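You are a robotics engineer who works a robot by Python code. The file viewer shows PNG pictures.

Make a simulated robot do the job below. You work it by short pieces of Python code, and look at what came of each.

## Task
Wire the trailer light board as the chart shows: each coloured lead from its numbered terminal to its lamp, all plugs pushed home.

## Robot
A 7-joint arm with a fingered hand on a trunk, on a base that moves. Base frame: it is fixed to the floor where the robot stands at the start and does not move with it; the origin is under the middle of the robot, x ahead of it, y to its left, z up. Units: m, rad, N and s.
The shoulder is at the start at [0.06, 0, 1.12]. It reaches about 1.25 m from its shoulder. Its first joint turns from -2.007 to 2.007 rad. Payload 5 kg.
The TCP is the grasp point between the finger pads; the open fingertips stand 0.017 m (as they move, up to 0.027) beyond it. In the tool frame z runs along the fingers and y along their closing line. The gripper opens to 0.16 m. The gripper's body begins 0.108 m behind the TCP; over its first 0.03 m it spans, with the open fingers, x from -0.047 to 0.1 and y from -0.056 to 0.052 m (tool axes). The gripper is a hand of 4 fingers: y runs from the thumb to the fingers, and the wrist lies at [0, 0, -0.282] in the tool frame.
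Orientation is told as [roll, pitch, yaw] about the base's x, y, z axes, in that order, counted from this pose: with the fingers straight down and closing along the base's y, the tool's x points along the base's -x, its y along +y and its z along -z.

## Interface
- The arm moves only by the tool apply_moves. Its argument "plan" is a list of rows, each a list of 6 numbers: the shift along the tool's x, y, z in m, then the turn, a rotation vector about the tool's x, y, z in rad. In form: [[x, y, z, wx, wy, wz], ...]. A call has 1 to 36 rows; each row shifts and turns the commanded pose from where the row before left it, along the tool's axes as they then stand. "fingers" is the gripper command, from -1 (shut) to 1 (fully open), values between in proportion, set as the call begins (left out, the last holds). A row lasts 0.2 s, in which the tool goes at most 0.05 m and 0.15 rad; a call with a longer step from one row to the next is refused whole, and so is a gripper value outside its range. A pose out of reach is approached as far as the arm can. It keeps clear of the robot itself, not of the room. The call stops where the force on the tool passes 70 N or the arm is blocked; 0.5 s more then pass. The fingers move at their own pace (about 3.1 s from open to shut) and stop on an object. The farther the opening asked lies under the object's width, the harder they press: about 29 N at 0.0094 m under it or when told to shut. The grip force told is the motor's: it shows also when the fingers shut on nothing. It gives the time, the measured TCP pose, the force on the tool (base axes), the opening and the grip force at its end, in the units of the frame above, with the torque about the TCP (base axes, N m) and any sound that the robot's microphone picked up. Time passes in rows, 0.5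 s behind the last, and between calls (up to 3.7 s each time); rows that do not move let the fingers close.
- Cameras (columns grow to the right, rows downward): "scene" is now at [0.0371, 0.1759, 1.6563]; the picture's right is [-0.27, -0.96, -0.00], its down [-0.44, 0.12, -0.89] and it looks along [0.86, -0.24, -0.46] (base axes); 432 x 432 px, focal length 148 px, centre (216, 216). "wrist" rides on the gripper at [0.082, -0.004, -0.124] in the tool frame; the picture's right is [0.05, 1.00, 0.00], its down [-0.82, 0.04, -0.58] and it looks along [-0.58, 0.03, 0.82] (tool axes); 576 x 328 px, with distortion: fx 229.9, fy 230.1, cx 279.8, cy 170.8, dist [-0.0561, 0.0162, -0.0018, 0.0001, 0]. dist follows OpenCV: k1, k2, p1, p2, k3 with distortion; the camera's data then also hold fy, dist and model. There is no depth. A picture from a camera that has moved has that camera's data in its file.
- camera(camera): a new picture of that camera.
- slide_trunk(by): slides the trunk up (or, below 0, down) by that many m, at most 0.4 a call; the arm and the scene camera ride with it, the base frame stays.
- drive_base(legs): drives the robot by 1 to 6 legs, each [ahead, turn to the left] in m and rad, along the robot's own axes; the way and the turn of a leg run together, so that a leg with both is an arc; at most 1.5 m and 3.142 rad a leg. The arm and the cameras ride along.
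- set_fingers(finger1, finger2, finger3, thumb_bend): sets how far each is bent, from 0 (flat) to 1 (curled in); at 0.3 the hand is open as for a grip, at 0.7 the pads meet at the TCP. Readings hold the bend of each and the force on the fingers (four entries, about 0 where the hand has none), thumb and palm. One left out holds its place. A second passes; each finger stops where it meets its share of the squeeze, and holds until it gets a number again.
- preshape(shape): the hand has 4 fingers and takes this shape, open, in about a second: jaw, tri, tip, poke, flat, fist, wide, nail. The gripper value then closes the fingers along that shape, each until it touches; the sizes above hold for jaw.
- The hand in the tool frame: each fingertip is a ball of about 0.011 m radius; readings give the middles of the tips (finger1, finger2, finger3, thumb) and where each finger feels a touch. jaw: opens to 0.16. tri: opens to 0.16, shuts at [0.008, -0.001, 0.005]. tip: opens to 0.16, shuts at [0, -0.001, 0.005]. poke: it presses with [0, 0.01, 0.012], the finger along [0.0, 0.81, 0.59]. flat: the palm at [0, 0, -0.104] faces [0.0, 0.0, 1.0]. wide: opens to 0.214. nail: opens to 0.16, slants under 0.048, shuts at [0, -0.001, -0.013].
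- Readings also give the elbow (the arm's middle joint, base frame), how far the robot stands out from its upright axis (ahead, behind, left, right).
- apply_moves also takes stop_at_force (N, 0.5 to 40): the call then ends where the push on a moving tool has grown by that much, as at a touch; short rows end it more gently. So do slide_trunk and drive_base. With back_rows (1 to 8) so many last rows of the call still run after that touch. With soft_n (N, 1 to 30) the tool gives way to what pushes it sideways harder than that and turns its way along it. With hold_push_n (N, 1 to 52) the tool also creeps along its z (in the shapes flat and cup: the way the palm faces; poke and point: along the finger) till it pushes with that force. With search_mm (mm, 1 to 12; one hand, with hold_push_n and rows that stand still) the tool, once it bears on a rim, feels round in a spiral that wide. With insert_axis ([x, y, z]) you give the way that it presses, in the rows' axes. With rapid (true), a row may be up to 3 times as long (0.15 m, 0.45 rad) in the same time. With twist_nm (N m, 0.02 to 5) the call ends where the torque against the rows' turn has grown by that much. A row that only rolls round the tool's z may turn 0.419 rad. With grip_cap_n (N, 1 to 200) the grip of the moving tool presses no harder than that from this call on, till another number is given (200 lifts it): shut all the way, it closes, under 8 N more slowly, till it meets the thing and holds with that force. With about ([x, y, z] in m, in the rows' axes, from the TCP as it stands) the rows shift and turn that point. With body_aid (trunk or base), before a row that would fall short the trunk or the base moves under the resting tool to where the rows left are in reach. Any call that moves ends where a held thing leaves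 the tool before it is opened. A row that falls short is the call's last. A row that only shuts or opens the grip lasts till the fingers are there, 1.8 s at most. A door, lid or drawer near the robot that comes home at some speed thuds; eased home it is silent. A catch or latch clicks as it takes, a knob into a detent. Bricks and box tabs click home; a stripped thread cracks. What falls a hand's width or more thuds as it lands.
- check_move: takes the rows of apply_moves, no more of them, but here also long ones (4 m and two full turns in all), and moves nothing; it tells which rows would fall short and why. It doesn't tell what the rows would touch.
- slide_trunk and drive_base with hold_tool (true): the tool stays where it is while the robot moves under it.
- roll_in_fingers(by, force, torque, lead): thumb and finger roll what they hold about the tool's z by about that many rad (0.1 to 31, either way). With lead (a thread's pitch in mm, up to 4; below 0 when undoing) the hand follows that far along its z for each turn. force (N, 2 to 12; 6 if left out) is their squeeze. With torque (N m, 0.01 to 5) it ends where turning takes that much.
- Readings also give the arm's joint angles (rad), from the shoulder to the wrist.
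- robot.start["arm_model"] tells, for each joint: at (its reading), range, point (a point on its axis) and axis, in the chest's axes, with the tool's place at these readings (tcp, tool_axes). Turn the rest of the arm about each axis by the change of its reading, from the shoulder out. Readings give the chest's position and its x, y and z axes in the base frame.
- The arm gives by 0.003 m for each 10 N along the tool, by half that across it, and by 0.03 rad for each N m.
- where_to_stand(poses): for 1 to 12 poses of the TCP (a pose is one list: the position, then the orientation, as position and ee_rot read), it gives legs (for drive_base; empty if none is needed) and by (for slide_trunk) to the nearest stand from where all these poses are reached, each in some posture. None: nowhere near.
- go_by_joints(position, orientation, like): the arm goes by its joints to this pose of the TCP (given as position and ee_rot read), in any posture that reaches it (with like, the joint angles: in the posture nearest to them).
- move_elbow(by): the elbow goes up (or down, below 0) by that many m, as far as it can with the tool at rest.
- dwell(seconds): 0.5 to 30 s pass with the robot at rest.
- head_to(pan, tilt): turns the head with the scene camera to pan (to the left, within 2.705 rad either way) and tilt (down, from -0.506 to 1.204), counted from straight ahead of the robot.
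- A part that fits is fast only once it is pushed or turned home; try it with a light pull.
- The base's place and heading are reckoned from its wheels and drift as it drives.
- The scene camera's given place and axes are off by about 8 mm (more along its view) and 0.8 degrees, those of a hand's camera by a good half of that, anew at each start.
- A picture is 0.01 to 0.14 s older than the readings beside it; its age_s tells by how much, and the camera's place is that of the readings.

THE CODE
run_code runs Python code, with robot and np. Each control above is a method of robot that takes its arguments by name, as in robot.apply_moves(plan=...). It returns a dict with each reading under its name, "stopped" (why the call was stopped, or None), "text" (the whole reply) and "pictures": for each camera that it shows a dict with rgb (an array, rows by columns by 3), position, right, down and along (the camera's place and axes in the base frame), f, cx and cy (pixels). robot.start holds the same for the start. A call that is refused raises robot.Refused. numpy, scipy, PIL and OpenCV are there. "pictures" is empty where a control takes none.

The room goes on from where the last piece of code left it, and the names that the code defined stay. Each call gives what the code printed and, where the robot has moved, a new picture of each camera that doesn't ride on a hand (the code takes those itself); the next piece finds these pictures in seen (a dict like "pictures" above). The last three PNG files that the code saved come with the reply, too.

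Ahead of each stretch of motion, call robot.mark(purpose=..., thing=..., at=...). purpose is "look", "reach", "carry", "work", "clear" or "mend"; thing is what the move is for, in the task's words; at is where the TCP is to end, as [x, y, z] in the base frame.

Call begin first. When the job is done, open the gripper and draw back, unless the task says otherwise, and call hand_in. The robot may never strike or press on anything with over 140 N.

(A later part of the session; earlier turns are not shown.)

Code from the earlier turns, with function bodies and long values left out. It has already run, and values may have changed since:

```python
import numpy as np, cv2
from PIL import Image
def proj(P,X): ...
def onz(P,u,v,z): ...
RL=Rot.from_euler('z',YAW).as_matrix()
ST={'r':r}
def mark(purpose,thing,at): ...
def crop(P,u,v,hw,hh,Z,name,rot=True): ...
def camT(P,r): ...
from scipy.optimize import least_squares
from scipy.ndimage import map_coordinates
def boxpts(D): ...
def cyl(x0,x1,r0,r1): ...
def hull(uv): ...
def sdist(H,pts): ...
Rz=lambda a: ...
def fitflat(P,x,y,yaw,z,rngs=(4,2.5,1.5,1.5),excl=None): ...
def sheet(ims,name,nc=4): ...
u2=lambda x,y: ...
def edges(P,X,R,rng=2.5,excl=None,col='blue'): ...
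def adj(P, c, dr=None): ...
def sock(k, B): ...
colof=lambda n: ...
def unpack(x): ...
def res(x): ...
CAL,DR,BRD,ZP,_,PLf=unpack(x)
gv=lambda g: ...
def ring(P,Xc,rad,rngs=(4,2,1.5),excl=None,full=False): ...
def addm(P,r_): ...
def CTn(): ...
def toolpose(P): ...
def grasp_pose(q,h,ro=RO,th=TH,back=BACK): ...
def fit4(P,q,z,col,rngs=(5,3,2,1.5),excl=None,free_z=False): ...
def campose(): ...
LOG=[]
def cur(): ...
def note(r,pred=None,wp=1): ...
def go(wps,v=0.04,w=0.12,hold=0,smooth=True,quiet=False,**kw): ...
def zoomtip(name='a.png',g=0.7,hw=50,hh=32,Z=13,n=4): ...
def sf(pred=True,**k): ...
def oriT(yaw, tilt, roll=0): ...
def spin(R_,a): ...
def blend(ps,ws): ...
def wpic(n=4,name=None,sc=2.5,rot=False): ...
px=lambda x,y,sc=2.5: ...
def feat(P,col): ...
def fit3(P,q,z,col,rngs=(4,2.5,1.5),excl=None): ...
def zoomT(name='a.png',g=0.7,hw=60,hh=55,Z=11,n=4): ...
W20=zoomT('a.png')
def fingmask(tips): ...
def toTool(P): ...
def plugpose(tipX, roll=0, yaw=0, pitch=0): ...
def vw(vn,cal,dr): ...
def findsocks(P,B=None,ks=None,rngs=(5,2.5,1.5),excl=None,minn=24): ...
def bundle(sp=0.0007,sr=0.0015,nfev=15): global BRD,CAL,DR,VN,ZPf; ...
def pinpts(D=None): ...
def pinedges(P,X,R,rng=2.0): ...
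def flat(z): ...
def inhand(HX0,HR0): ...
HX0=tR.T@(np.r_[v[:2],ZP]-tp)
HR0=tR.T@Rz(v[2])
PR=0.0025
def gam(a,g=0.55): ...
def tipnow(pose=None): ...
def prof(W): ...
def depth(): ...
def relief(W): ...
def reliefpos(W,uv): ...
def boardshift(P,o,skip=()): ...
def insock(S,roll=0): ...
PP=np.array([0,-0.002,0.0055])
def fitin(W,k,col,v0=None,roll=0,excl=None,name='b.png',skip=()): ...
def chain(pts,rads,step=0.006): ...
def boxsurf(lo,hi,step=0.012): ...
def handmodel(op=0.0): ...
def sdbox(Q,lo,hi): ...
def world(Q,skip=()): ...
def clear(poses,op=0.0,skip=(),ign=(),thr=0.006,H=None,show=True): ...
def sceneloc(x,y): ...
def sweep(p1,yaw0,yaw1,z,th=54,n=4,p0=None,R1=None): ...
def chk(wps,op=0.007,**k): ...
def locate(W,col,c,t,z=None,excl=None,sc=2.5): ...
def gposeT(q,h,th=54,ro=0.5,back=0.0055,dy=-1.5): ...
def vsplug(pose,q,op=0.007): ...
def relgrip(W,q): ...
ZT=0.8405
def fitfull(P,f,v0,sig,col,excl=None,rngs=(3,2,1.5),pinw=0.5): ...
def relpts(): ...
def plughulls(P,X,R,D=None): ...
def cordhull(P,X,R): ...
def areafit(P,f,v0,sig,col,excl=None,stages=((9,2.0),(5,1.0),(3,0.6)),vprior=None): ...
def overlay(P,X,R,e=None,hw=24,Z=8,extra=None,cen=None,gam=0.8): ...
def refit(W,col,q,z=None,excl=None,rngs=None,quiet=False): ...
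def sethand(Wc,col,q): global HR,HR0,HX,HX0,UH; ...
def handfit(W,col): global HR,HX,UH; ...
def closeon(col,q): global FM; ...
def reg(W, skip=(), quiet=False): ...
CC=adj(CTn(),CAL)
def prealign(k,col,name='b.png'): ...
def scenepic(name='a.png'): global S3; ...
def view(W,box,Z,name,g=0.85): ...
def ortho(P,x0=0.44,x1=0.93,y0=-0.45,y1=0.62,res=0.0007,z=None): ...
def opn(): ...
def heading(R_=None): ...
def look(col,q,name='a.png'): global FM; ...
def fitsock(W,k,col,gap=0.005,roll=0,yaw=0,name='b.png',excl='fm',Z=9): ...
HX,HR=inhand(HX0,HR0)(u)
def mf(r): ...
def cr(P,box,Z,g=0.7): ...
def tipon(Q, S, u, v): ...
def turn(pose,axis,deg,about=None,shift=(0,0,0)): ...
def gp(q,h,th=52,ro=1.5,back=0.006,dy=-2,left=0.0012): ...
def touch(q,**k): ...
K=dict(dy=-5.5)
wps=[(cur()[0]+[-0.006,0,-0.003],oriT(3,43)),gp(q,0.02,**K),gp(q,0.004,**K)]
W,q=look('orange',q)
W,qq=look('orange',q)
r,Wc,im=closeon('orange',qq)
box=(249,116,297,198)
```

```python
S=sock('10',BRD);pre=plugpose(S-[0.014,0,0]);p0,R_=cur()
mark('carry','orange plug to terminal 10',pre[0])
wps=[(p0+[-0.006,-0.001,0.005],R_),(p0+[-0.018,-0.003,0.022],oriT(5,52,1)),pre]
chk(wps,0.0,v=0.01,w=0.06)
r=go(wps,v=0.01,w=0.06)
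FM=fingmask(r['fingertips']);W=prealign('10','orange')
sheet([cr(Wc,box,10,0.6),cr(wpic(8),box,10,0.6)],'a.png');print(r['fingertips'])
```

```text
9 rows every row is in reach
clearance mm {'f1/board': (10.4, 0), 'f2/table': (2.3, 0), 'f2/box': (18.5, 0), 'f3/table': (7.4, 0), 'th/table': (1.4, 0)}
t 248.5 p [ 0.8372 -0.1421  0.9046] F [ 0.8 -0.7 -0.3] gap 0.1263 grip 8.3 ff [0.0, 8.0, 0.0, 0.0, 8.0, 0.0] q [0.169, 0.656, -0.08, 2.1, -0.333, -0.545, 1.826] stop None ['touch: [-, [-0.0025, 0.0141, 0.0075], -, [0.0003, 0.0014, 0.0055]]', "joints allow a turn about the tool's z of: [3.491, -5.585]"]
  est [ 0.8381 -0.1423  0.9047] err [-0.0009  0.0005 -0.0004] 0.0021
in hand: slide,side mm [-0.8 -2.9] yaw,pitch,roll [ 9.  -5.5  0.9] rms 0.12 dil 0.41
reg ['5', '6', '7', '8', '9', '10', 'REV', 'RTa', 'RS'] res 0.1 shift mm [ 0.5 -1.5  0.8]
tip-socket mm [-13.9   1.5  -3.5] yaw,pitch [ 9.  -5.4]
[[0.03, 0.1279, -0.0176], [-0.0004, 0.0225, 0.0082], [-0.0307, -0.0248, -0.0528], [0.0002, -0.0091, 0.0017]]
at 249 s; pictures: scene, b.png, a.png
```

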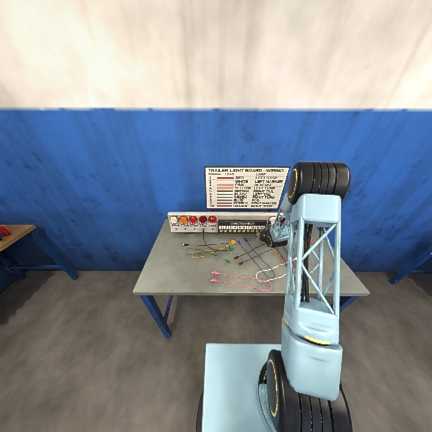

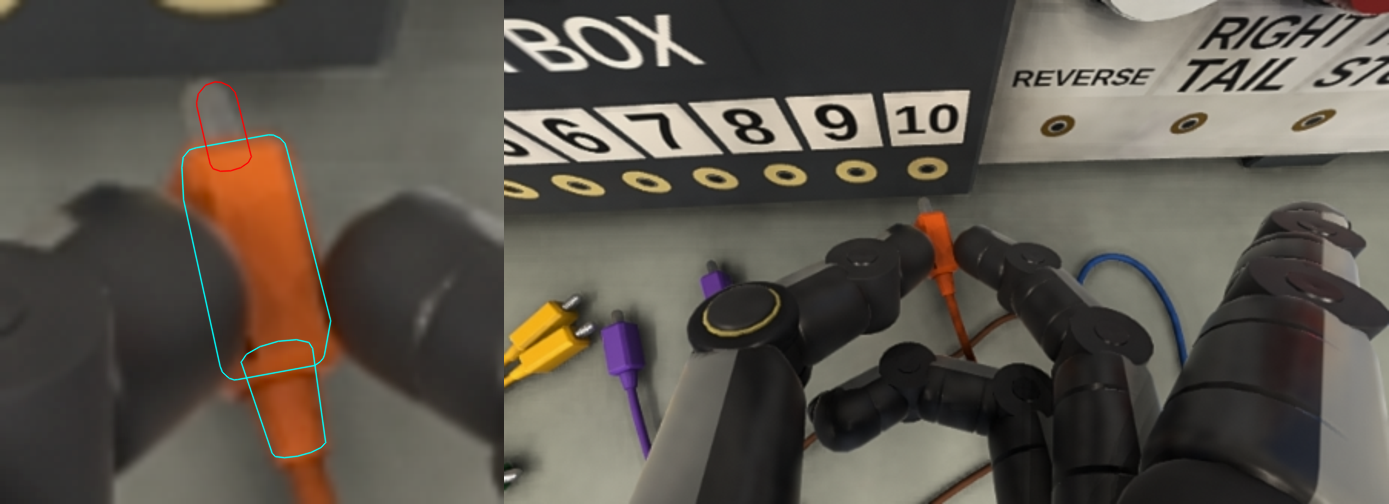

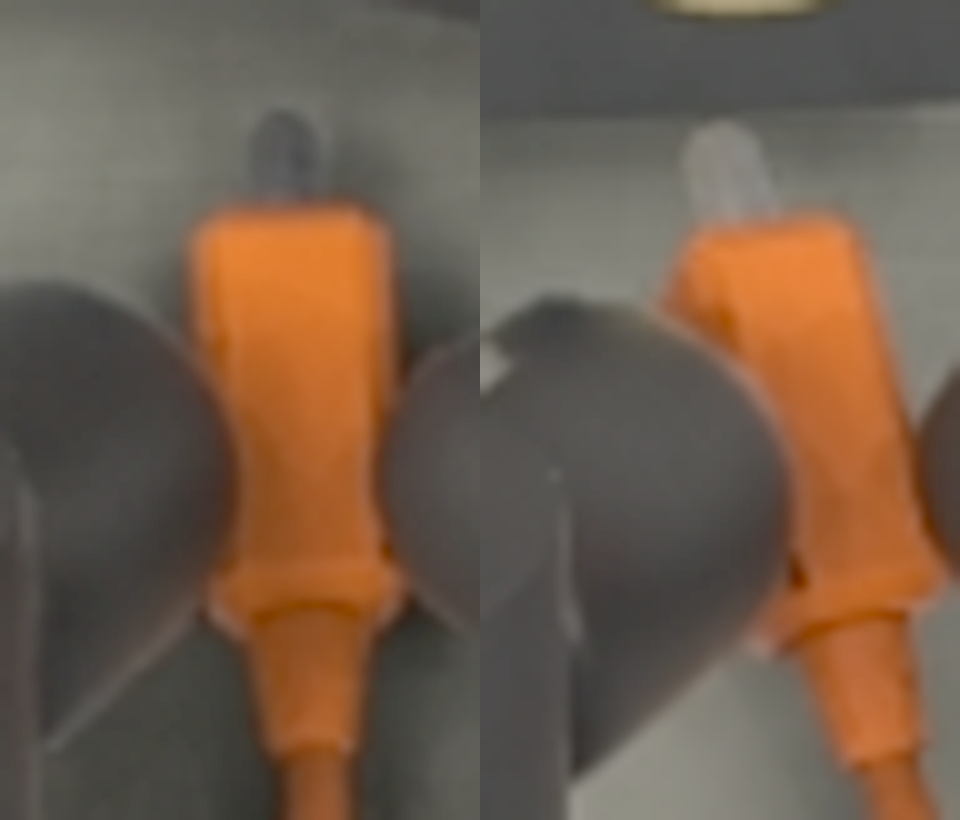

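```python
def strip(P,A_,B_,s0,s1,hw=9,st=0.25):
    e=(B_-A_)/np.linalg.norm(B_-A_);n=np.array([-e[1],e[0]]);ss=np.arange(s0,s1,st);tt=np.arange(-hw,hw+.01,st)
    return ss,tt,A_+ss[:,None,None]*e+tt[None,:,None]*n,e,n
def samp(I,G):return map_coordinates(I,[G[...,1],G[...,0]],order=3,mode='nearest')
def findends(P,tip,end,col):
    tip=np.array(tip,float);end=np.array(end,float);F=feat(P,col);im=P['rgb'].astype(float)
    for it in range(2):
        # boot end: fit a taper that steps down to the cord
        ss,tt,G,e,n=strip(P,end,end+(end-tip),-8,7,10);V=samp(F,G)
        bg=np.median(np.c_[V[:,:6],V[:,-6:]]);fg=np.percentile(V[:,np.abs(tt)<1.5],50,axis=1)[:,None];al=np.clip((V-bg)/(fg-bg),0,1)
        def md(q):
            wd=np.where(ss<q[0],q[2]-0.11*(ss-q[0]),q[3]);wd=gaussian_filter1d(wd,3.0,mode='nearest')
            k_=1/(1+np.exp((ss-q[0])/0.5));wd=k_*(q[2]-0.11*(ss-q[0]))+(1-k_)*q[3]
            return (1/(1+np.exp((np.abs(tt[None]-q[1]-q[4]*np.maximum(ss-q[0],0)[:,None])-wd[:,None])/0.55))-al).ravel()
        s=least_squares(md,[0,0,4.6,3.2,0]).x;end=end+e*s[0]+n*s[1]
        # pin: rounded rod against what lies beside it
        ss,tt,G,e,n=strip(P,tip,tip+(tip-end),-7.5,4,7.5);V=np.stack([samp(im[...,c],G) for c in range(3)],-1)
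        best=None
        for a_ in np.arange(-3,3.01,.25):
            for b_ in np.arange(-2.5,2.51,.25):
                R_=3.6;an=np.linspace(-1.57,1.57,15);cx=np.r_[a_-R_+R_*np.cos(an),np.linspace(-7,a_-R_,4),np.linspace(-7,a_-R_,4)];cy=np.r_[b_+R_*np.sin(an),[b_-R_]*4,[b_+R_]*4]
                nx=np.r_[np.cos(an),[0]*8];ny=np.r_[np.sin(an),[-1]*4,[1]*4]
                ix=lambda k_:[(cx+k_*nx-ss[0])/.25,(cy+k_*ny-tt[0])/.25]
                D=np.stack([map_coordinates(V[...,c],ix(.7),order=1,mode='nearest')-map_coordinates(V[...,c],ix(-.7),order=1,mode='nearest') for c in range(3)],-1)
                lum=D.mean(1,keepdims=True);sc_=np.sqrt(np.linalg.norm(2*(D-lum)+lum,axis=1)).sum()
                if best is None or sc_>best[0]:best=(sc_,a_,b_)
        tip=tip+e*best[1]+n*best[2]
    return tip,end
from scipy.ndimage import gaussian_filter1d
def ends(X,R_):
    Hp=plughulls(CC,X,R_)[2];E=proj(CC,X-R_[:,0]*0.0236)[0];c=proj(CC,X+R_[:,0]*(0.0237-PR))[0];e=(c-E)/np.linalg.norm(c-E)
    return c+e*((Hp-c)@e).max(),E
def showends(P,tip,end,Z=10):
    c=(tip+end)/2;bx=(int(c[0])-24,int(c[1])-42,int(c[0])+24,int(c[1])+42);im=cr(P,bx,Z,0.6)
    for q_ in(tip,end):
        x_,y_=((q_-bx[:2]+.5)*Z).round().astype(int);cv2.line(im,(x_-75,y_),(x_-45,y_),(0,255,0),1);cv2.line(im,(x_+45,y_),(x_+75,y_),(0,255,0),1);cv2.circle(im,(x_,y_),2,(0,255,0),-1)
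    return im
Wp=wpic(8);ims=[]
for P_,t_,e_,c_ in((W20,(272.7,129),(272.5,194),'black'),(Wc,(276.8,126.3),(279.7,191.2),'orange'),(Wp,(272.3,127.3),(288.3,191.7),'orange')):
    t_,e_=findends(P_,t_,e_,c_);print(t_,e_,np.linalg.norm(t_-e_));ims.append(showends(P_,t_,e_))
sheet(ims,'a.png');t_,e_=ends(HX0,HR0);print(t_,e_,np.linalg.norm(t_-e_),PR)
```

```text
[272.6997 129.25  ] [272.6328 194.0128] 64.76283227487214
[276.5627 126.5621] [280.0628 191.3463] 64.87868179789238
[271.879  127.6677] [289.0309 191.3553] 65.95677153032274
[276.7081 125.3008] [280.0265 189.9529] 64.7372559496554 0.0025
at 249 s; pictures: a.png
```

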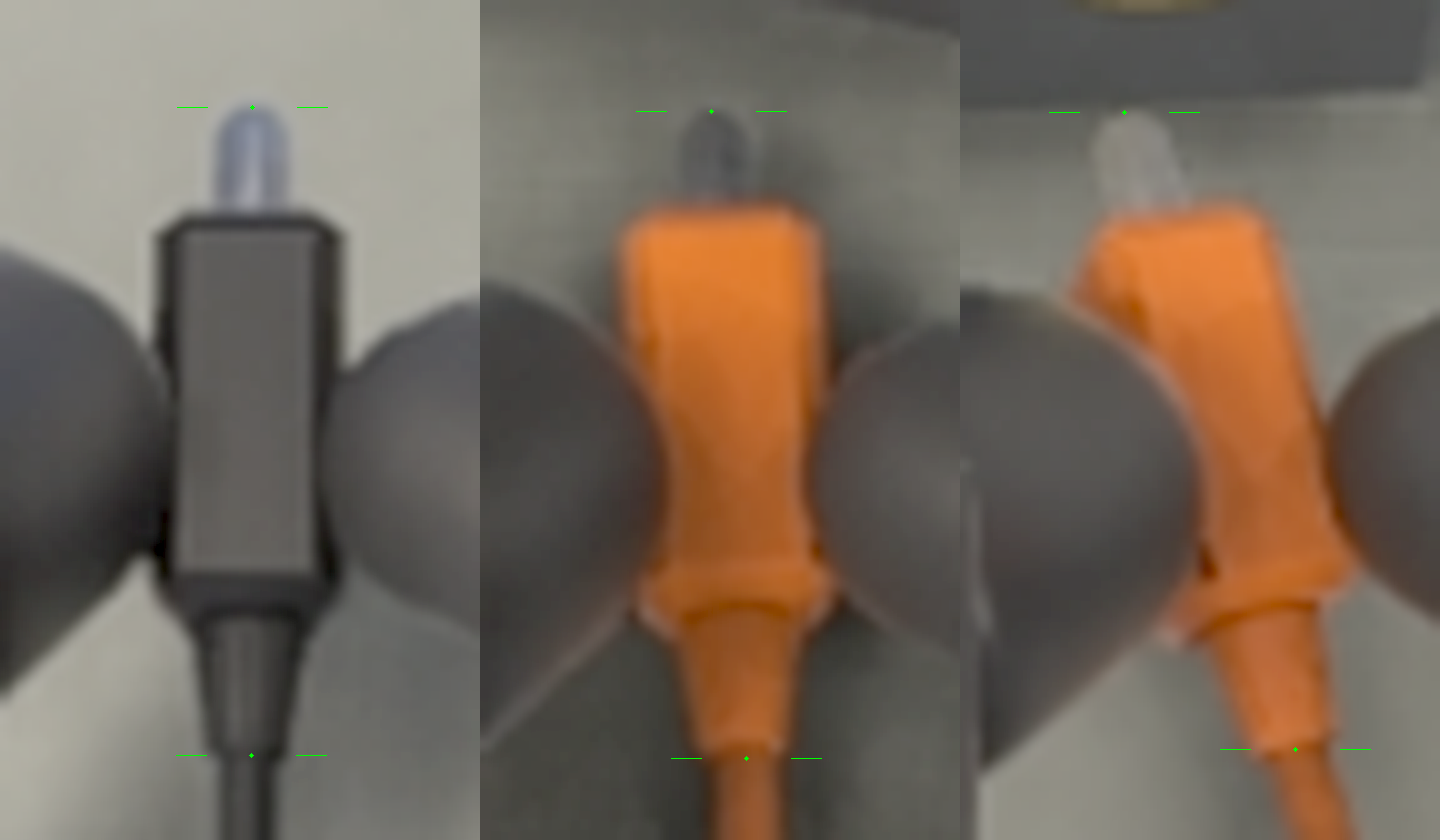

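```python
def axisfit(W,col,tip=None,end=None,fixed=False):
    global HX,HR,UH
    f=inhand(HX0,HR0)
    if tip is None:
        u,rms,dl=areafit(toTool(W),f,UH*[1,1,1,0,0],[.001,.003,.2,.02,.02],col,FM,vprior=np.zeros(5));tip,end=ends(*f(u))
    if not fixed:tip,end=findends(W,tip,end,col)
    tip,end=np.array(tip),np.array(end)
    s=least_squares(lambda u:np.concatenate(ends(*f(np.r_[u,0])))-np.r_[tip,end],np.zeros(4),x_scale=[.001,.001,.03,.03],diff_step=None);UH=np.r_[s.x,0];HX,HR=f(UH)
    print('ends',tip.round(1),end.round(1),'len',np.linalg.norm(tip-end).round(2),'slide,side',(UH[:2]*1000).round(1),'yaw,pitch',np.degrees(UH[2:4]).round(1))
    return showends(W,tip,end,8)
def prealign(k,col,name='b.png',tip=None,end=None,fixed=False,W=None):
    global FM
    FM=fingmask(ST['r']['fingertips']);W=W or wpic(6);im=axisfit(W,col,tip,end,fixed);Q,pose,o=reg(W);ST['est']=pose
    t=tipnow(pose)-sock(k,BRD);ax=pose[1]@HR[:,0]
    print('tip-socket mm',(t*1000).round(1),'yaw,pitch',np.degrees([np.arctan2(ax[1],ax[0])-BRD[3],np.arcsin(ax[2])]).round(1),'tilt',round(np.degrees(np.arccos(-pose[1][2,2])),1))
    big=np.array(Image.fromarray(W['rgb']).resize((1180,672),Image.BICUBIC));sheet([np.hstack([im,big])],name);return W
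W=prealign('10','orange',tip=(271.9,127.7),end=(288.5,191.5),fixed=True,W=Wp)
fin=plugpose(S+[0.0107,0,0]);clear([fin],0.0,thr=0.02);print(heading(fin[1]))
```

```text
ends [271.9 127.7] [288.5 191.5] len 65.92 slide,side [-3. -2.] yaw,pitch [11.   1.6]
reg ['5', '6', '7', '8', '9', '10', 'REV', 'RTa', 'RS'] res 0.11 shift mm [ 0.5 -1.4  0.8]
tip-socket mm [-15.1   3.    0.3] yaw,pitch [11.   1.5] tilt 52.1
clearance mm {'f2/box': (7.0, 0), 'th/board': (19.1, 0), 'th/box': (-2.9, 0)}
-14.19811731966018
at 249 s; pictures: b.png
```

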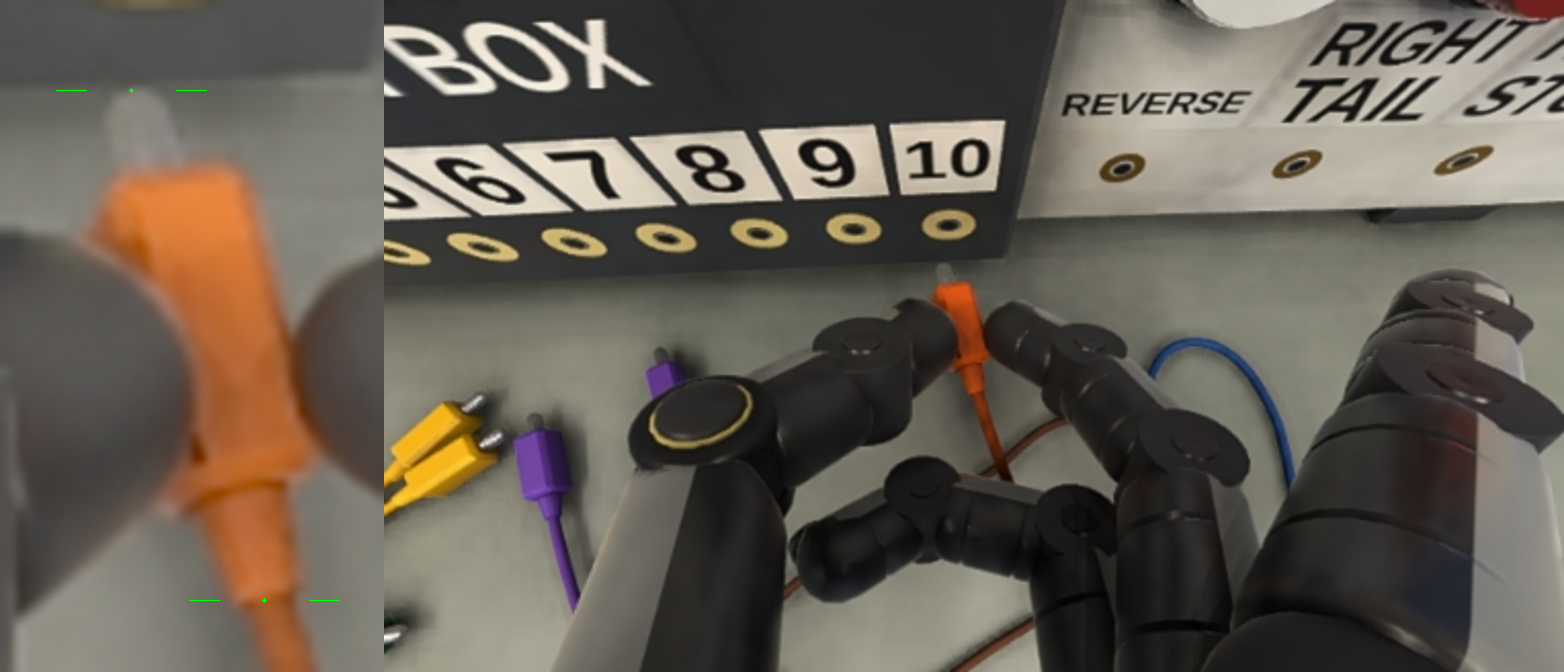

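```python
mark('work','orange plug into terminal 10',plugpose(S+[0.006,0,0])[0])
r=go([plugpose(S-[0.007,0,0])],v=0.006,w=0.05)
t_,e_=ends(HX,HR);W=prealign('10','orange',tip=t_,end=e_);print(r['fingertips'])
```

```text
t 250.1 p [ 0.8475 -0.1395  0.9056] F [-0.5 -0.4 -0.2] gap 0.1262 grip 8.0 ff [0.0, 8.0, 0.0, 0.1, 8.0, 0.0] q [-0.016, 0.663, -0.204, 2.072, -0.009, -0.459, 1.772] stop None ['touch: [-, [-0.0014, 0.0139, 0.007], -, [0.0004, 0.001, 0.0056]]', "joints allow a turn about the tool's z of: [3.316, -5.236]"]
  est [ 0.8477 -0.1397  0.905 ] err [-0.0005  0.0003  0.0005] 0.0039
ends [272.2 127.9] [289.2 191.3] len 65.68 slide,side [-3.  -2.3] yaw,pitch [11.3  0.9]
reg ['5', '6', '7', '8', '9', '10', 'REV', 'RTa'] res 0.09 shift mm [ 0.4 -0.4  1.1]
tip-socket mm [-7.3 -0.4 -0.7] yaw,pitch [ 0.5 -0.8] tilt 50.4
[[0.03, 0.1279, -0.0176], [-0.0004, 0.0225, 0.0082], [-0.0307, -0.0248, -0.0528], [0.0002, -0.0091, 0.0017]]
at 250 s; pictures: scene, b.png
```

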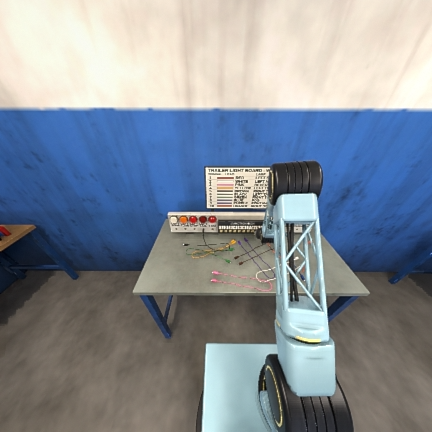

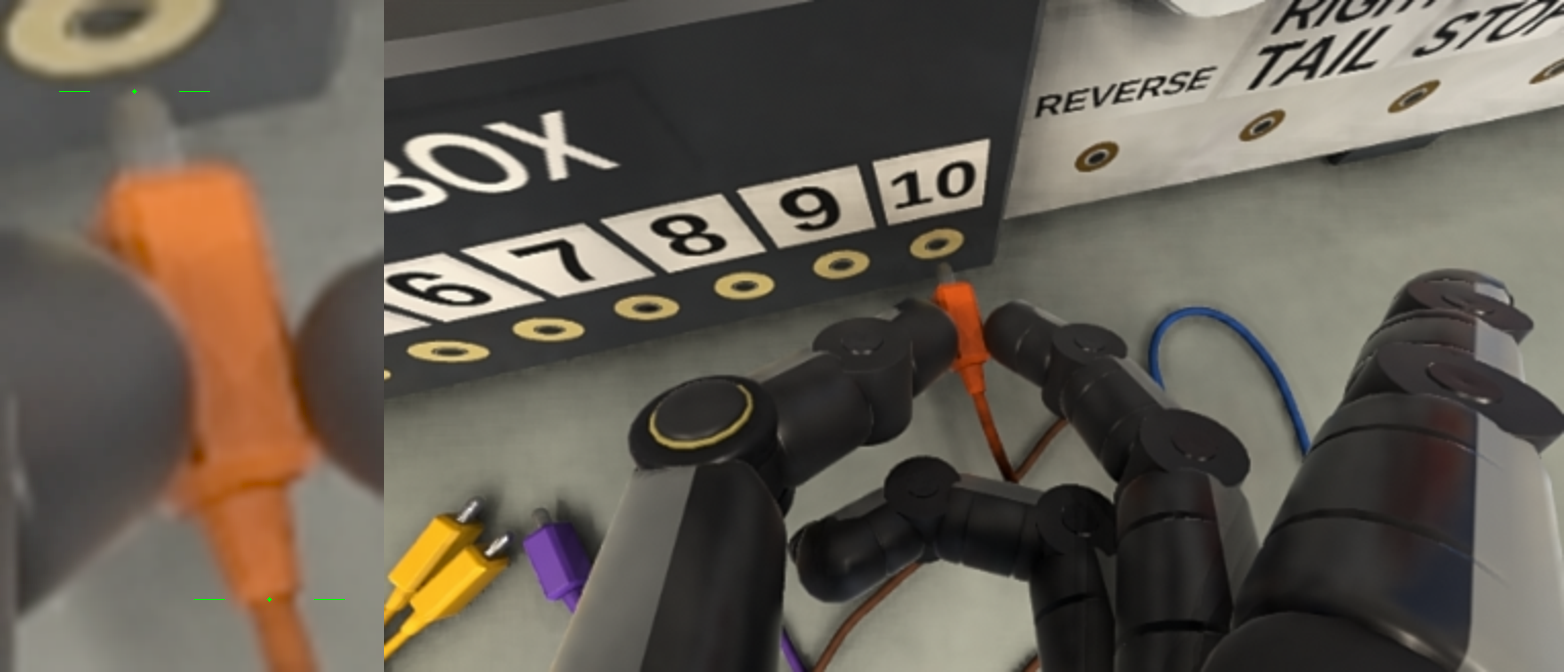

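```python
def enter(k,roll=0,depth=0.0095,F=3,v=0.001):
    S=sock(k,BRD)
    go([plugpose(S-[0.002,0,0],roll)],v=0.004,w=0.03,smooth=False,quiet=True)
    r=go([plugpose(S+[depth,0,0],roll)],v=v,smooth=False,stop_at_force=F,quiet=True)
    print('stopped' if r['stopped'] else 'no stop',(np.array(r['force'])@RL).round(1),r['finger forces'],'tip',((tipnow()-S)*1000).round(1),[l for l in r['text'].split('\n') if l.startswith(('touch','heard'))]);return r
def inlook(k,col,name='b.png'):
    # plug in the socket: boot end and the socket give its axis
    global FM
    FM=fingmask(ST['r']['fingertips']);W=wpic(6);Q,pose,o=reg(W,skip=(k,),quiet=True);S=sock(k,BRD);ST['est']=pose
    t_,e_=ends(HX,HR);su=proj(Q,S)[0];_,e_=findends(W,e_+(t_-e_),e_,col)
    # height of the boot end as the hand holds it
    zE=(pose[0]+pose[1]@(HX-HR[:,0]*0.0236))[2];E=onz(Q,*e_,zE);d_=S-E
    gap=np.linalg.norm(d_)-0.0366;yaw=np.degrees(np.arctan2(d_[1],d_[0])-BRD[3]);pit=np.degrees(np.arcsin(d_[2]/np.linalg.norm(d_)))
    print(k,'gap',round(gap*1000,1),'yaw',round(yaw,1),'pitch',round(pit,1),'boot-socket',(-d_*1000).round(1),'rigid tip',((tipnow(pose)-S)*1000).round(1),'rings',len(o))
    im=showends(W,su,e_,8);big=np.array(Image.fromarray(W['rgb']).resize((1180,672),Image.BICUBIC));sheet([np.hstack([im,big])],name);return W,E,gap,yaw,pit
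r=enter('10');W,E,gap,yaw,pit=inlook('10','orange')
```

```text
stopped [-1.3  0.2 -0.9] [0.0, 7.8, 0.0, 0.0, 8.1, 0.0] tip [ 3.4 -0.   0.5] ['touch: [-, [-0.0024, 0.0152, 0.0074], -, [0.0009, 0.0012, 0.0057]]']
10 gap 7.9 yaw 2.9 pitch -0.1 boot-socket [-44.4  -2.3   0.1] rigid tip [ 3.6 -1.1  0.2] rings 8
at 253 s; pictures: scene, b.png
```

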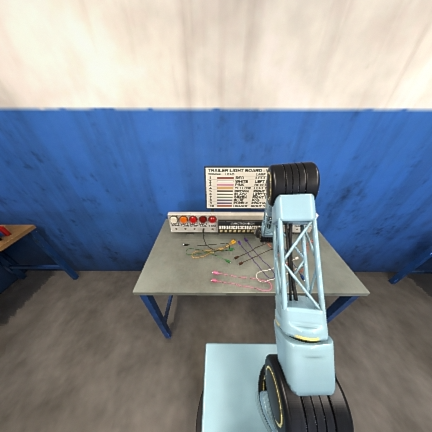

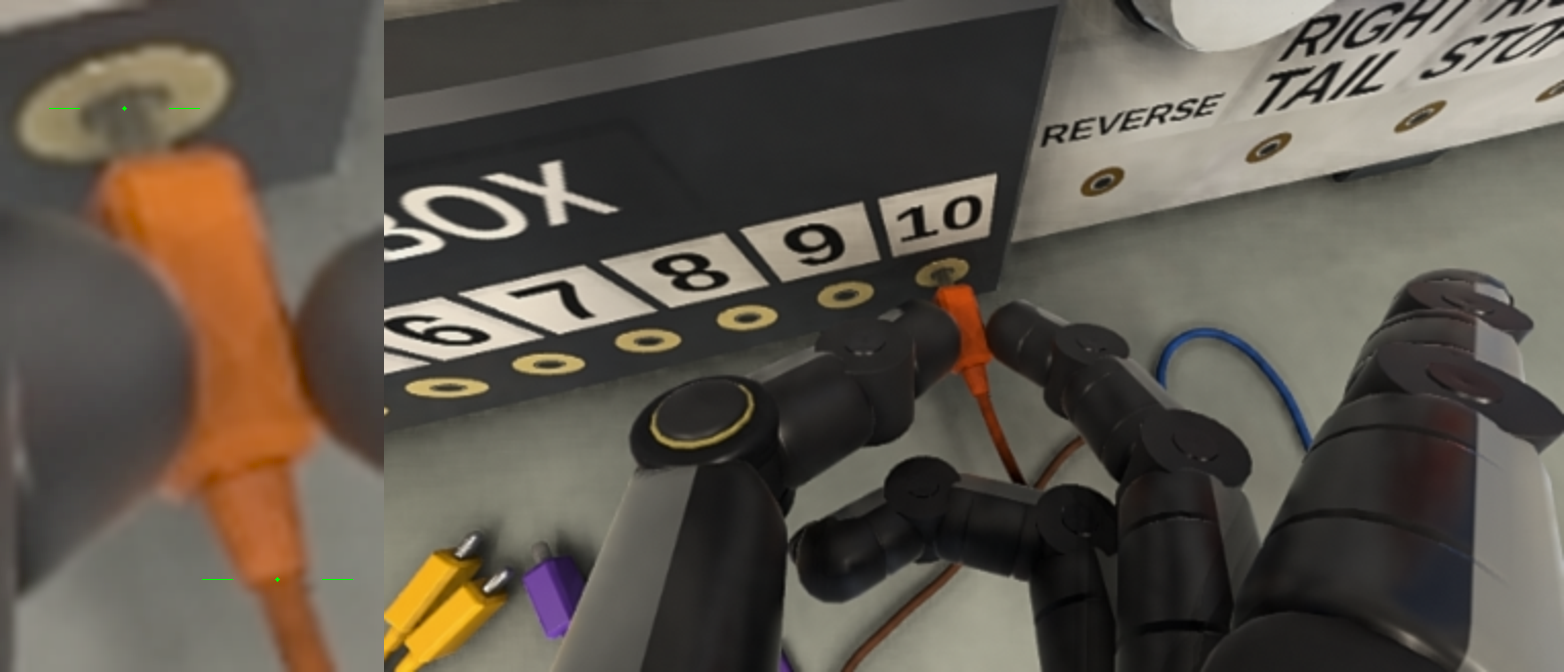

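```python
p0,R_=cur()
r=go([(p0+[0.0003,0.0014,0],R_),(p0+[0.012,0.0014,0],R_)],v=0.0012,smooth=False,stop_at_force=8)
W,E,gap,yaw,pit=inlook('10','orange')
```

```text
t 255.5 p [ 0.8672 -0.1379  0.9061] F [-4.9  0.3  4.2] gap 0.1216 grip 6.5 ff [0.0, 5.9, 0.1, 0.1, 6.9, 0.1] q [-0.028, 0.688, -0.208, 2.026, 0.023, -0.449, 1.765] stop None ['touch: [-, [-0.006, 0.0148, 0.011], -, [-0.0062, -0.001, 0.0126]]', "joints allow a turn about the tool's z of: [3.316, -5.236]"]
  est [ 0.8692 -0.1387  0.9056] err [-0.0032  0.0012  0.0009] 0.0018
10 gap -3.7 yaw 1.2 pitch -1.5 boot-socket [-32.9  -0.7   0.9] rigid tip [13.2  0.6  0.9] rings 7
at 256 s; pictures: scene, b.png
```

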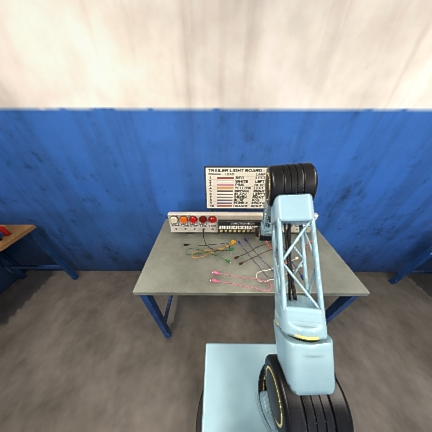

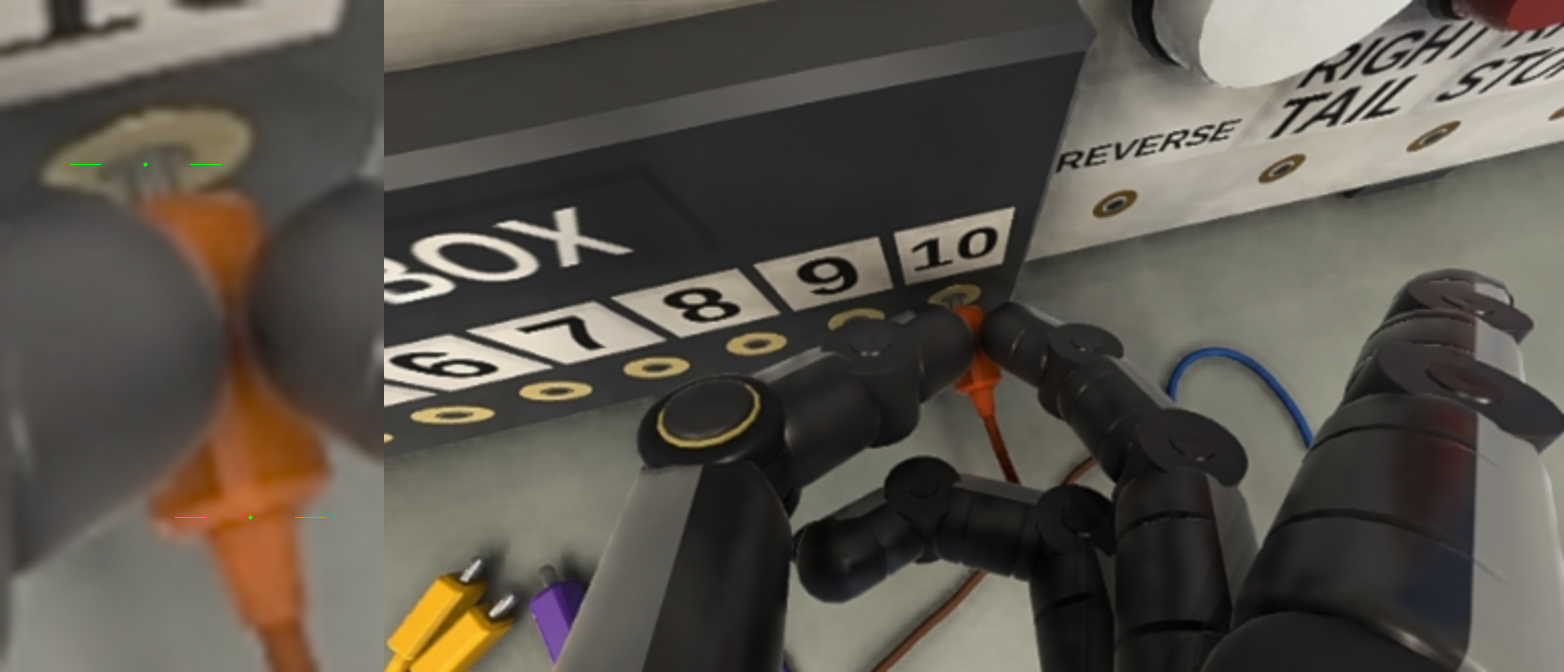

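```python
r=opn();print((np.array(r['force'])@RL).round(1))
FM=fingmask(r['fingertips']);W=wpic(8);Q,pose,o=reg(W,skip=('10',));ST['est']=pose
view(W,(240,125,330,225),11,'a.png',0.7);print(proj(Q,S),((pose[0]+pose[1]@PP-S)*1000).round(1))
```

```text
[-9.2 -2.4  1.3]
reg ['5', '6', '7', '8', 'REV', 'RTa', 'RS'] res 0.12 shift mm [ 1.5  0.  -0.1]
[[273.7961 142.8269]] [-16.4   5.1   5.8]
at 257 s; pictures: scene, a.png
```

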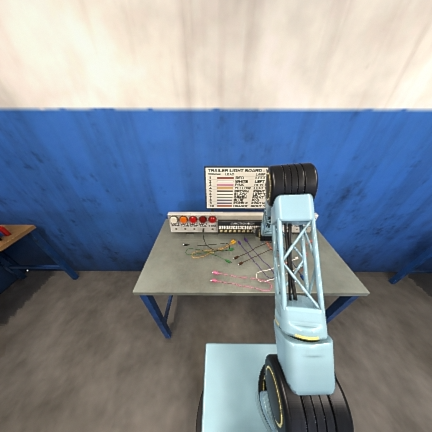

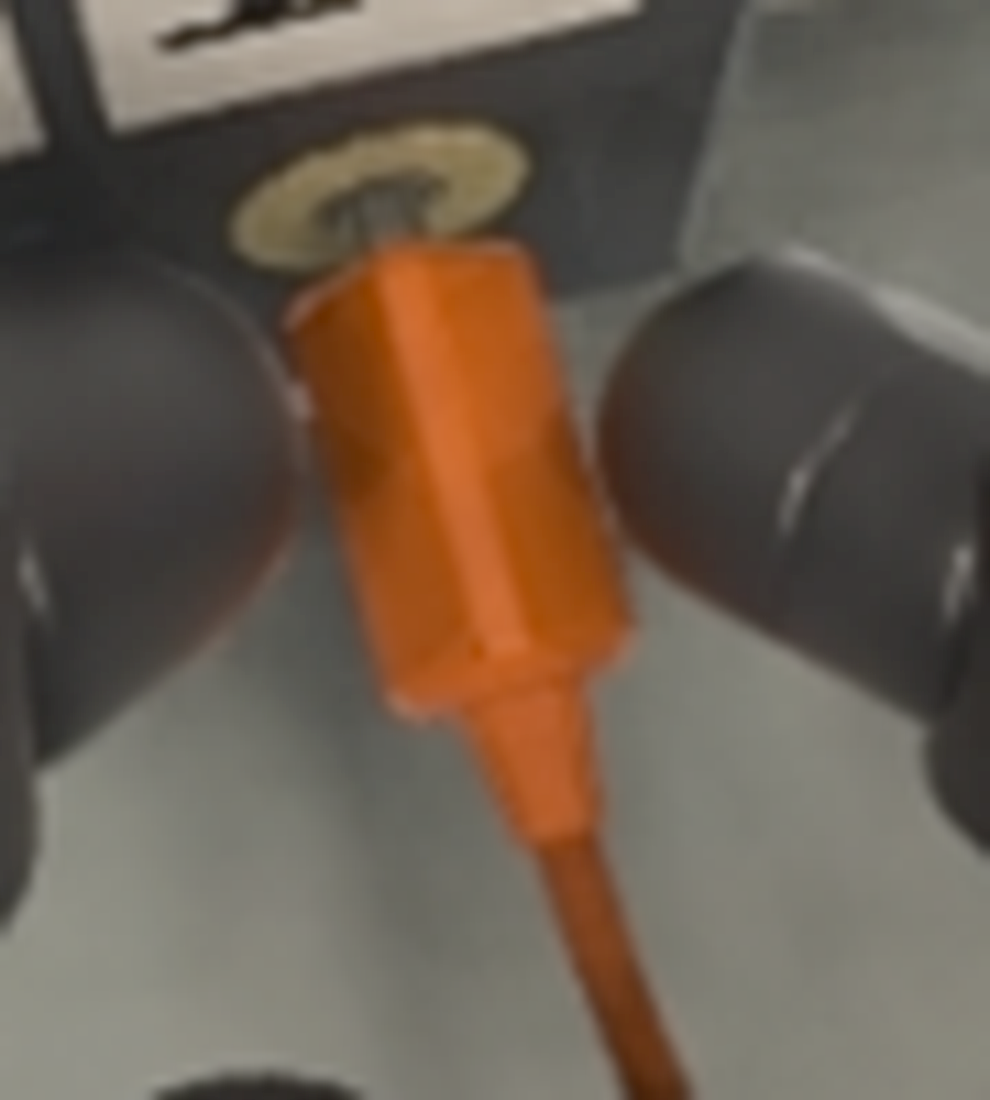

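```python
for r_,_,_ in LOG:
    if 'snap' in r_['text']:print(r_['t'],(np.array(r_['force'])@RL).round(1),r_['finger forces'],r_['text'][-300:])
_,e_=findends(W,(272,137),(290.5,201),'orange');E=onz(Q,*e_,S[2]-0.002);print(e_,((E-S)*1000).round(1))
PC=np.array([0,-0.0005,0.0055])
def bootpose(S,X,roll=0,th=52,dy=0,dz=0):
    R_=oriT(np.degrees(BRD[3]),th,roll);return S+np.array([X,dy,dz])-R_@PC,R_
Xb=(E-S)[0]+0.002;bp=bootpose(S,Xb,dy=(E-S)[1],dz=-0.0015)
mark('work','orange plug into terminal 10',bootpose(S,Xb+0.006)[0])
p0,R_=cur();wps=[(p0+[-0.007,-0.001,0],R_),bp];chk(wps,0.008,v=0.008,w=0.08)
r=go(wps,v=0.008,w=0.08)
W=wpic(8);Q,pose,o=reg(W,skip=('10',));ST['est']=pose
view(W,(235,95,325,195),11,'a.png',0.7);print(proj(Q,S),((pose[0]+pose[1]@PC-S)*1000).round(1))
```

```text
148.7 [-12.3   1.5   0.7] [0.0, 15.5, 0.0, 0.1, 16.8, 0.0]  travel left (down, up): [-0.475, 0.515]
robot x, y, heading: [0.8209, -0.9641, 1.068]
stands out: [0.893, 0.31, 0.399, 0.35]
chest position: [0.8183, -0.9663, 1.1208]
chest axes: [[0.4798, 0.8774, 0.0005], [-0.8774, 0.4798, -0.0002], [-0.0004, -0.0004, 1.0]]
head pan, tilt: [0.0, 0.621]
heard: snap
[290.3813 200.4593] [-41.6  -1.   -2. ]
7 rows every row is in reach
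clearance mm {'f2/box': (10.8, 0), 'th/board': (18.3, 0), 'th/box': (-3.7, 0)}
t 258.7 p [ 0.8461 -0.1445  0.8982] F [-0.2  0.4 -0.6] gap 0.1448 grip 0.1 ff [0.1, 0.0, 0.0, 0.1, 0.1, 0.0] q [0.236, 0.675, -0.026, 2.07, -0.426, -0.532, 1.798] stop None ["joints allow a turn about the tool's z of: [3.665, -5.934]"]
  est [ 0.8445 -0.1459  0.8979] err [0.0025 0.0022 0.0011] 0.0069
reg ['5', '6', '7', '8', '9', 'REV', 'RTa', 'RS'] res 0.1 shift mm [ 1.9  0.2 -1.9]
[[277.6887 114.0471]] [-36.4   1.1  -0.6]
at 259 s; pictures: scene, a.png
```

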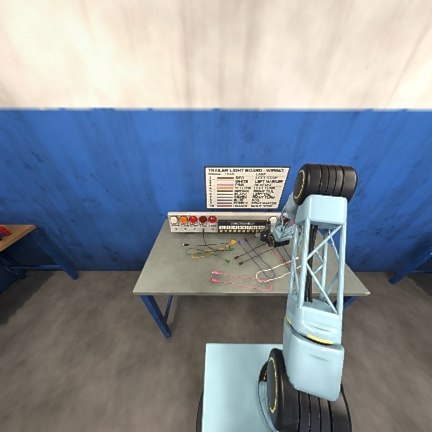

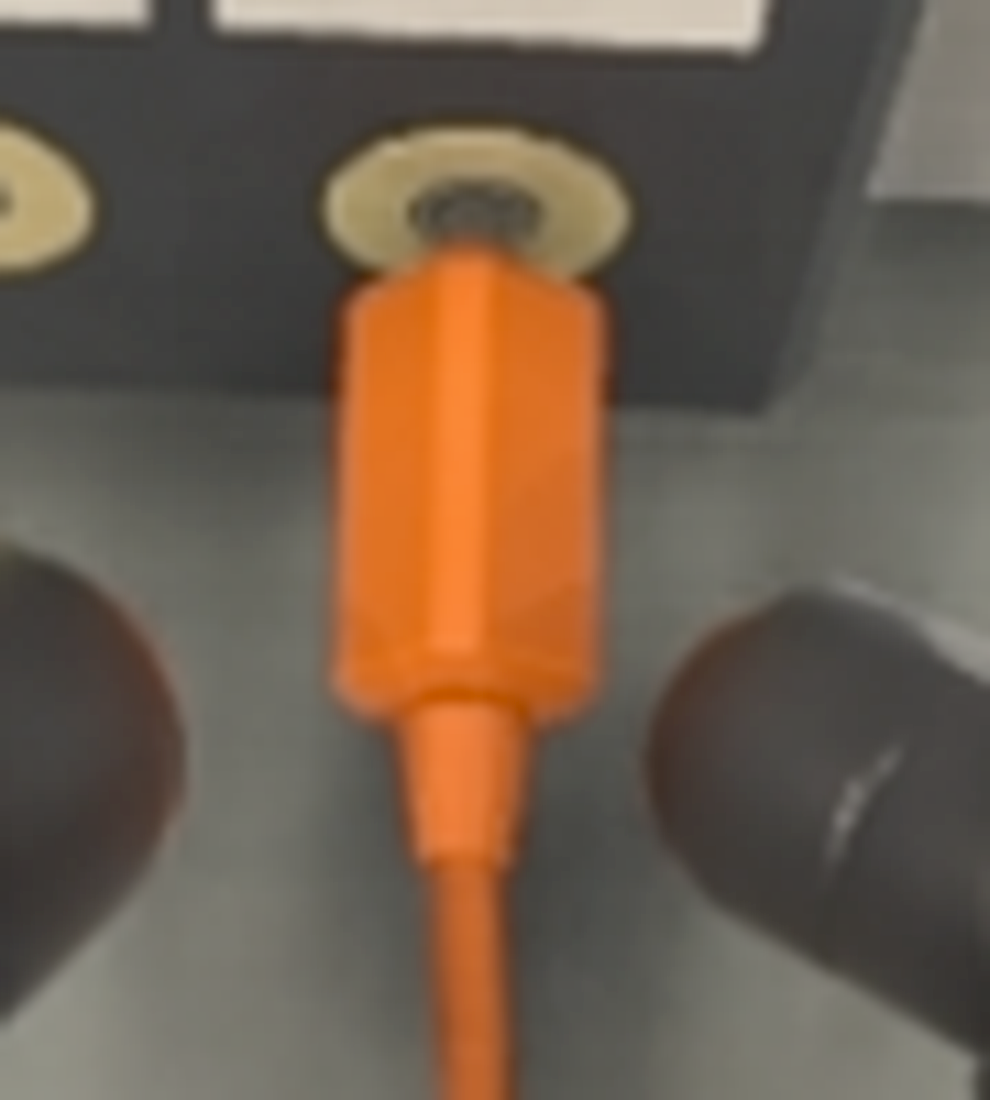

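```python
r=go([bootpose(S,-0.0385,dz=-0.0005)],smooth=False,quiet=True,grip_cap_n=30)
r=sf(finger2=0.712,thumb_bend=0.708)
W=wpic(6);Q,pose,o=reg(W,skip=('10',));ST['est']=pose
view(W,(235,95,325,195),9,'a.png',0.7);print(((pose[0]+pose[1]@PC-S)*1000).round(1))
```

```text
t 260.5 p [ 0.8425 -0.1445  0.8979] F [-3.1  0.5  0.6] gap 0.1247 grip 8.7 ff [0.0, 8.8, 0.0, 0.0, 7.5, 0.0] q [0.246, 0.675, -0.021, 2.077, -0.438, -0.548, 1.796] stop None ['mean force: [-0.95, -1.97, 0.54]', 'touch: [-, [0.002, 0.0121, 0.014], -, [0.0, -0.0007, 0.0092]]']
   [[0.0301, 0.1264, -0.0167], [-0.0002, 0.018, 0.0096], [-0.0307, -0.0248, -0.0528], [-0.0002, -0.0078, 0.0034]] [0.0, 0.66, 1.0, 0.71]
reg ['5', '6', '7', '8', '9', 'REV', 'RTa', 'RS'] res 0.12 shift mm [ 0.2 -1.8 -0.4]
[-39.1   0.1  -0.1]
at 261 s; pictures: scene, a.png
```

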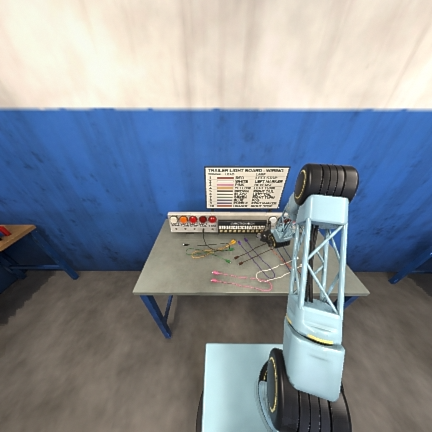

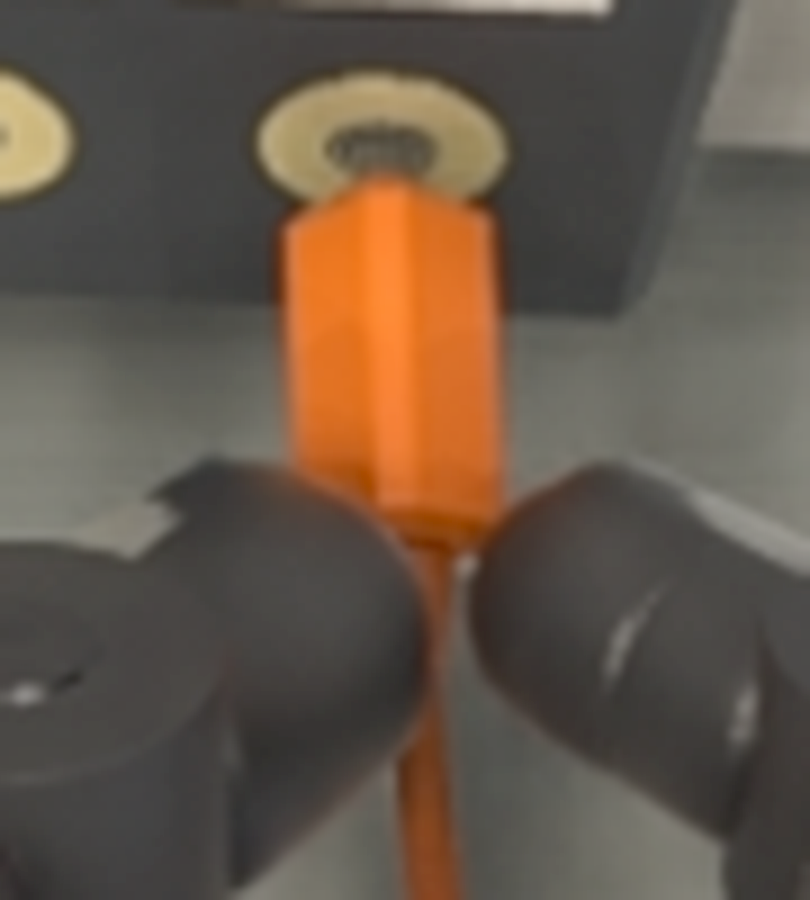

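```python
p0,R_=cur()
r=go([(p0+[0.001,0.001,0.0017],R_),(p0+[0.013,0.001,0.0017],R_)],v=0.0015,smooth=False,stop_at_force=24)
W=wpic(6);Q,pose,o=reg(W,skip=('10',));ST['est']=pose
view(W,(235,100,325,200),9,'a.png',0.7);print(((pose[0]+pose[1]@PC-S)*1000).round(1),r['fingertips'])
```

```text
t 263.1 p [ 0.8526 -0.1447  0.9026] F [-1.   2.1  3.7] gap 0.1285 grip 7.1 ff [0.1, 6.1, 0.1, 0.0, 8.1, 0.0] q [0.246, 0.675, -0.016, 2.058, -0.438, -0.529, 1.799] stop stopped in row 9: the held thing left the tool; the commanded pose is now the measured one ['touch: [-, [-0.0044, 0.0073, 0.011], -, [-0.0046, -0.0037, 0.008]]', "joints allow a turn about the tool's z of: [3.665, -5.934]", 'stopped in row 9: the held thing left the tool; the commanded pose is now the measured one']
  est [ 0.8515 -0.1448  0.9027] err [-0.0045 -0.      0.0024] 0.002
reg ['5', '6', '7', '8', '9', 'REV', 'RTa', 'RS'] res 0.23 shift mm [ 0.8 -0.9 -0.7]
[-31.4   2.3   4.4] [[0.0301, 0.1264, -0.0167], [-0.0008, 0.0124, 0.0071], [-0.0307, -0.0248, -0.0528], [-0.0006, -0.0113, 0.0041]]
at 263 s; pictures: scene, a.png
```

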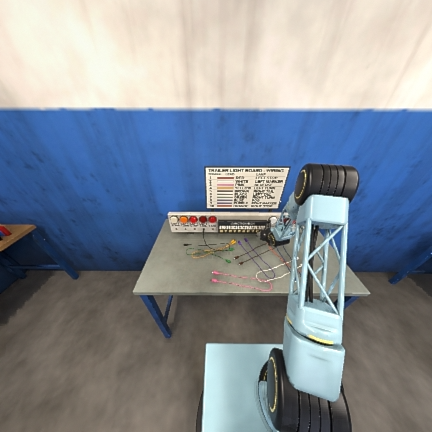

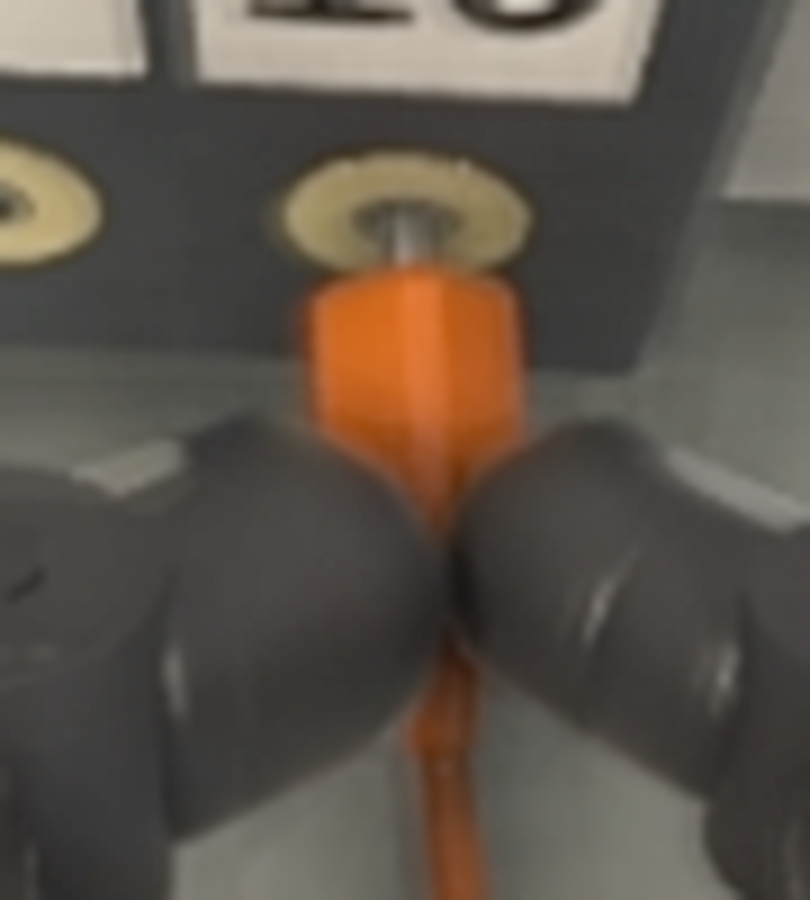

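```python
r=opn();print((np.array(r['force'])@RL).round(1))
FM=fingmask(r['fingertips']);W=wpic(8);Q,pose,o=reg(W,skip=('10',));ST['est']=pose
fS=insock(S,45);ims=[]
v,rms,dl=areafit(Q,fS,np.array([0.005,0,0.14,0,0,0]),[.005,.1,.2,.2,.0002,.0002],'orange',FM)
print((v[0]*1000).round(1),np.degrees(v[1:4]).round(1),rms,dl)
for pit in(None,4,12):
    v2=v.copy()
    if pit is not None:v2[2]=np.radians(pit)
    ims.append(overlay(Q,*fS(v2),hw=36,Z=8))
sheet(ims,'a.png');print(((pose[0]+pose[1]@PC-S)*1000).round(1))
```

```text
[0.9 0.4 0.3]
reg ['5', '6', '7', '8', '9', 'REV', 'RTa', 'RS'] res 0.08 shift mm [1.4 0.3 0.4]
5.6 [ 2.9  9.3 -1. ] 0.13489371688768823 0.5491752442828457
[-31.1  -1.9   2.8]
at 264 s; pictures: scene, a.png
```

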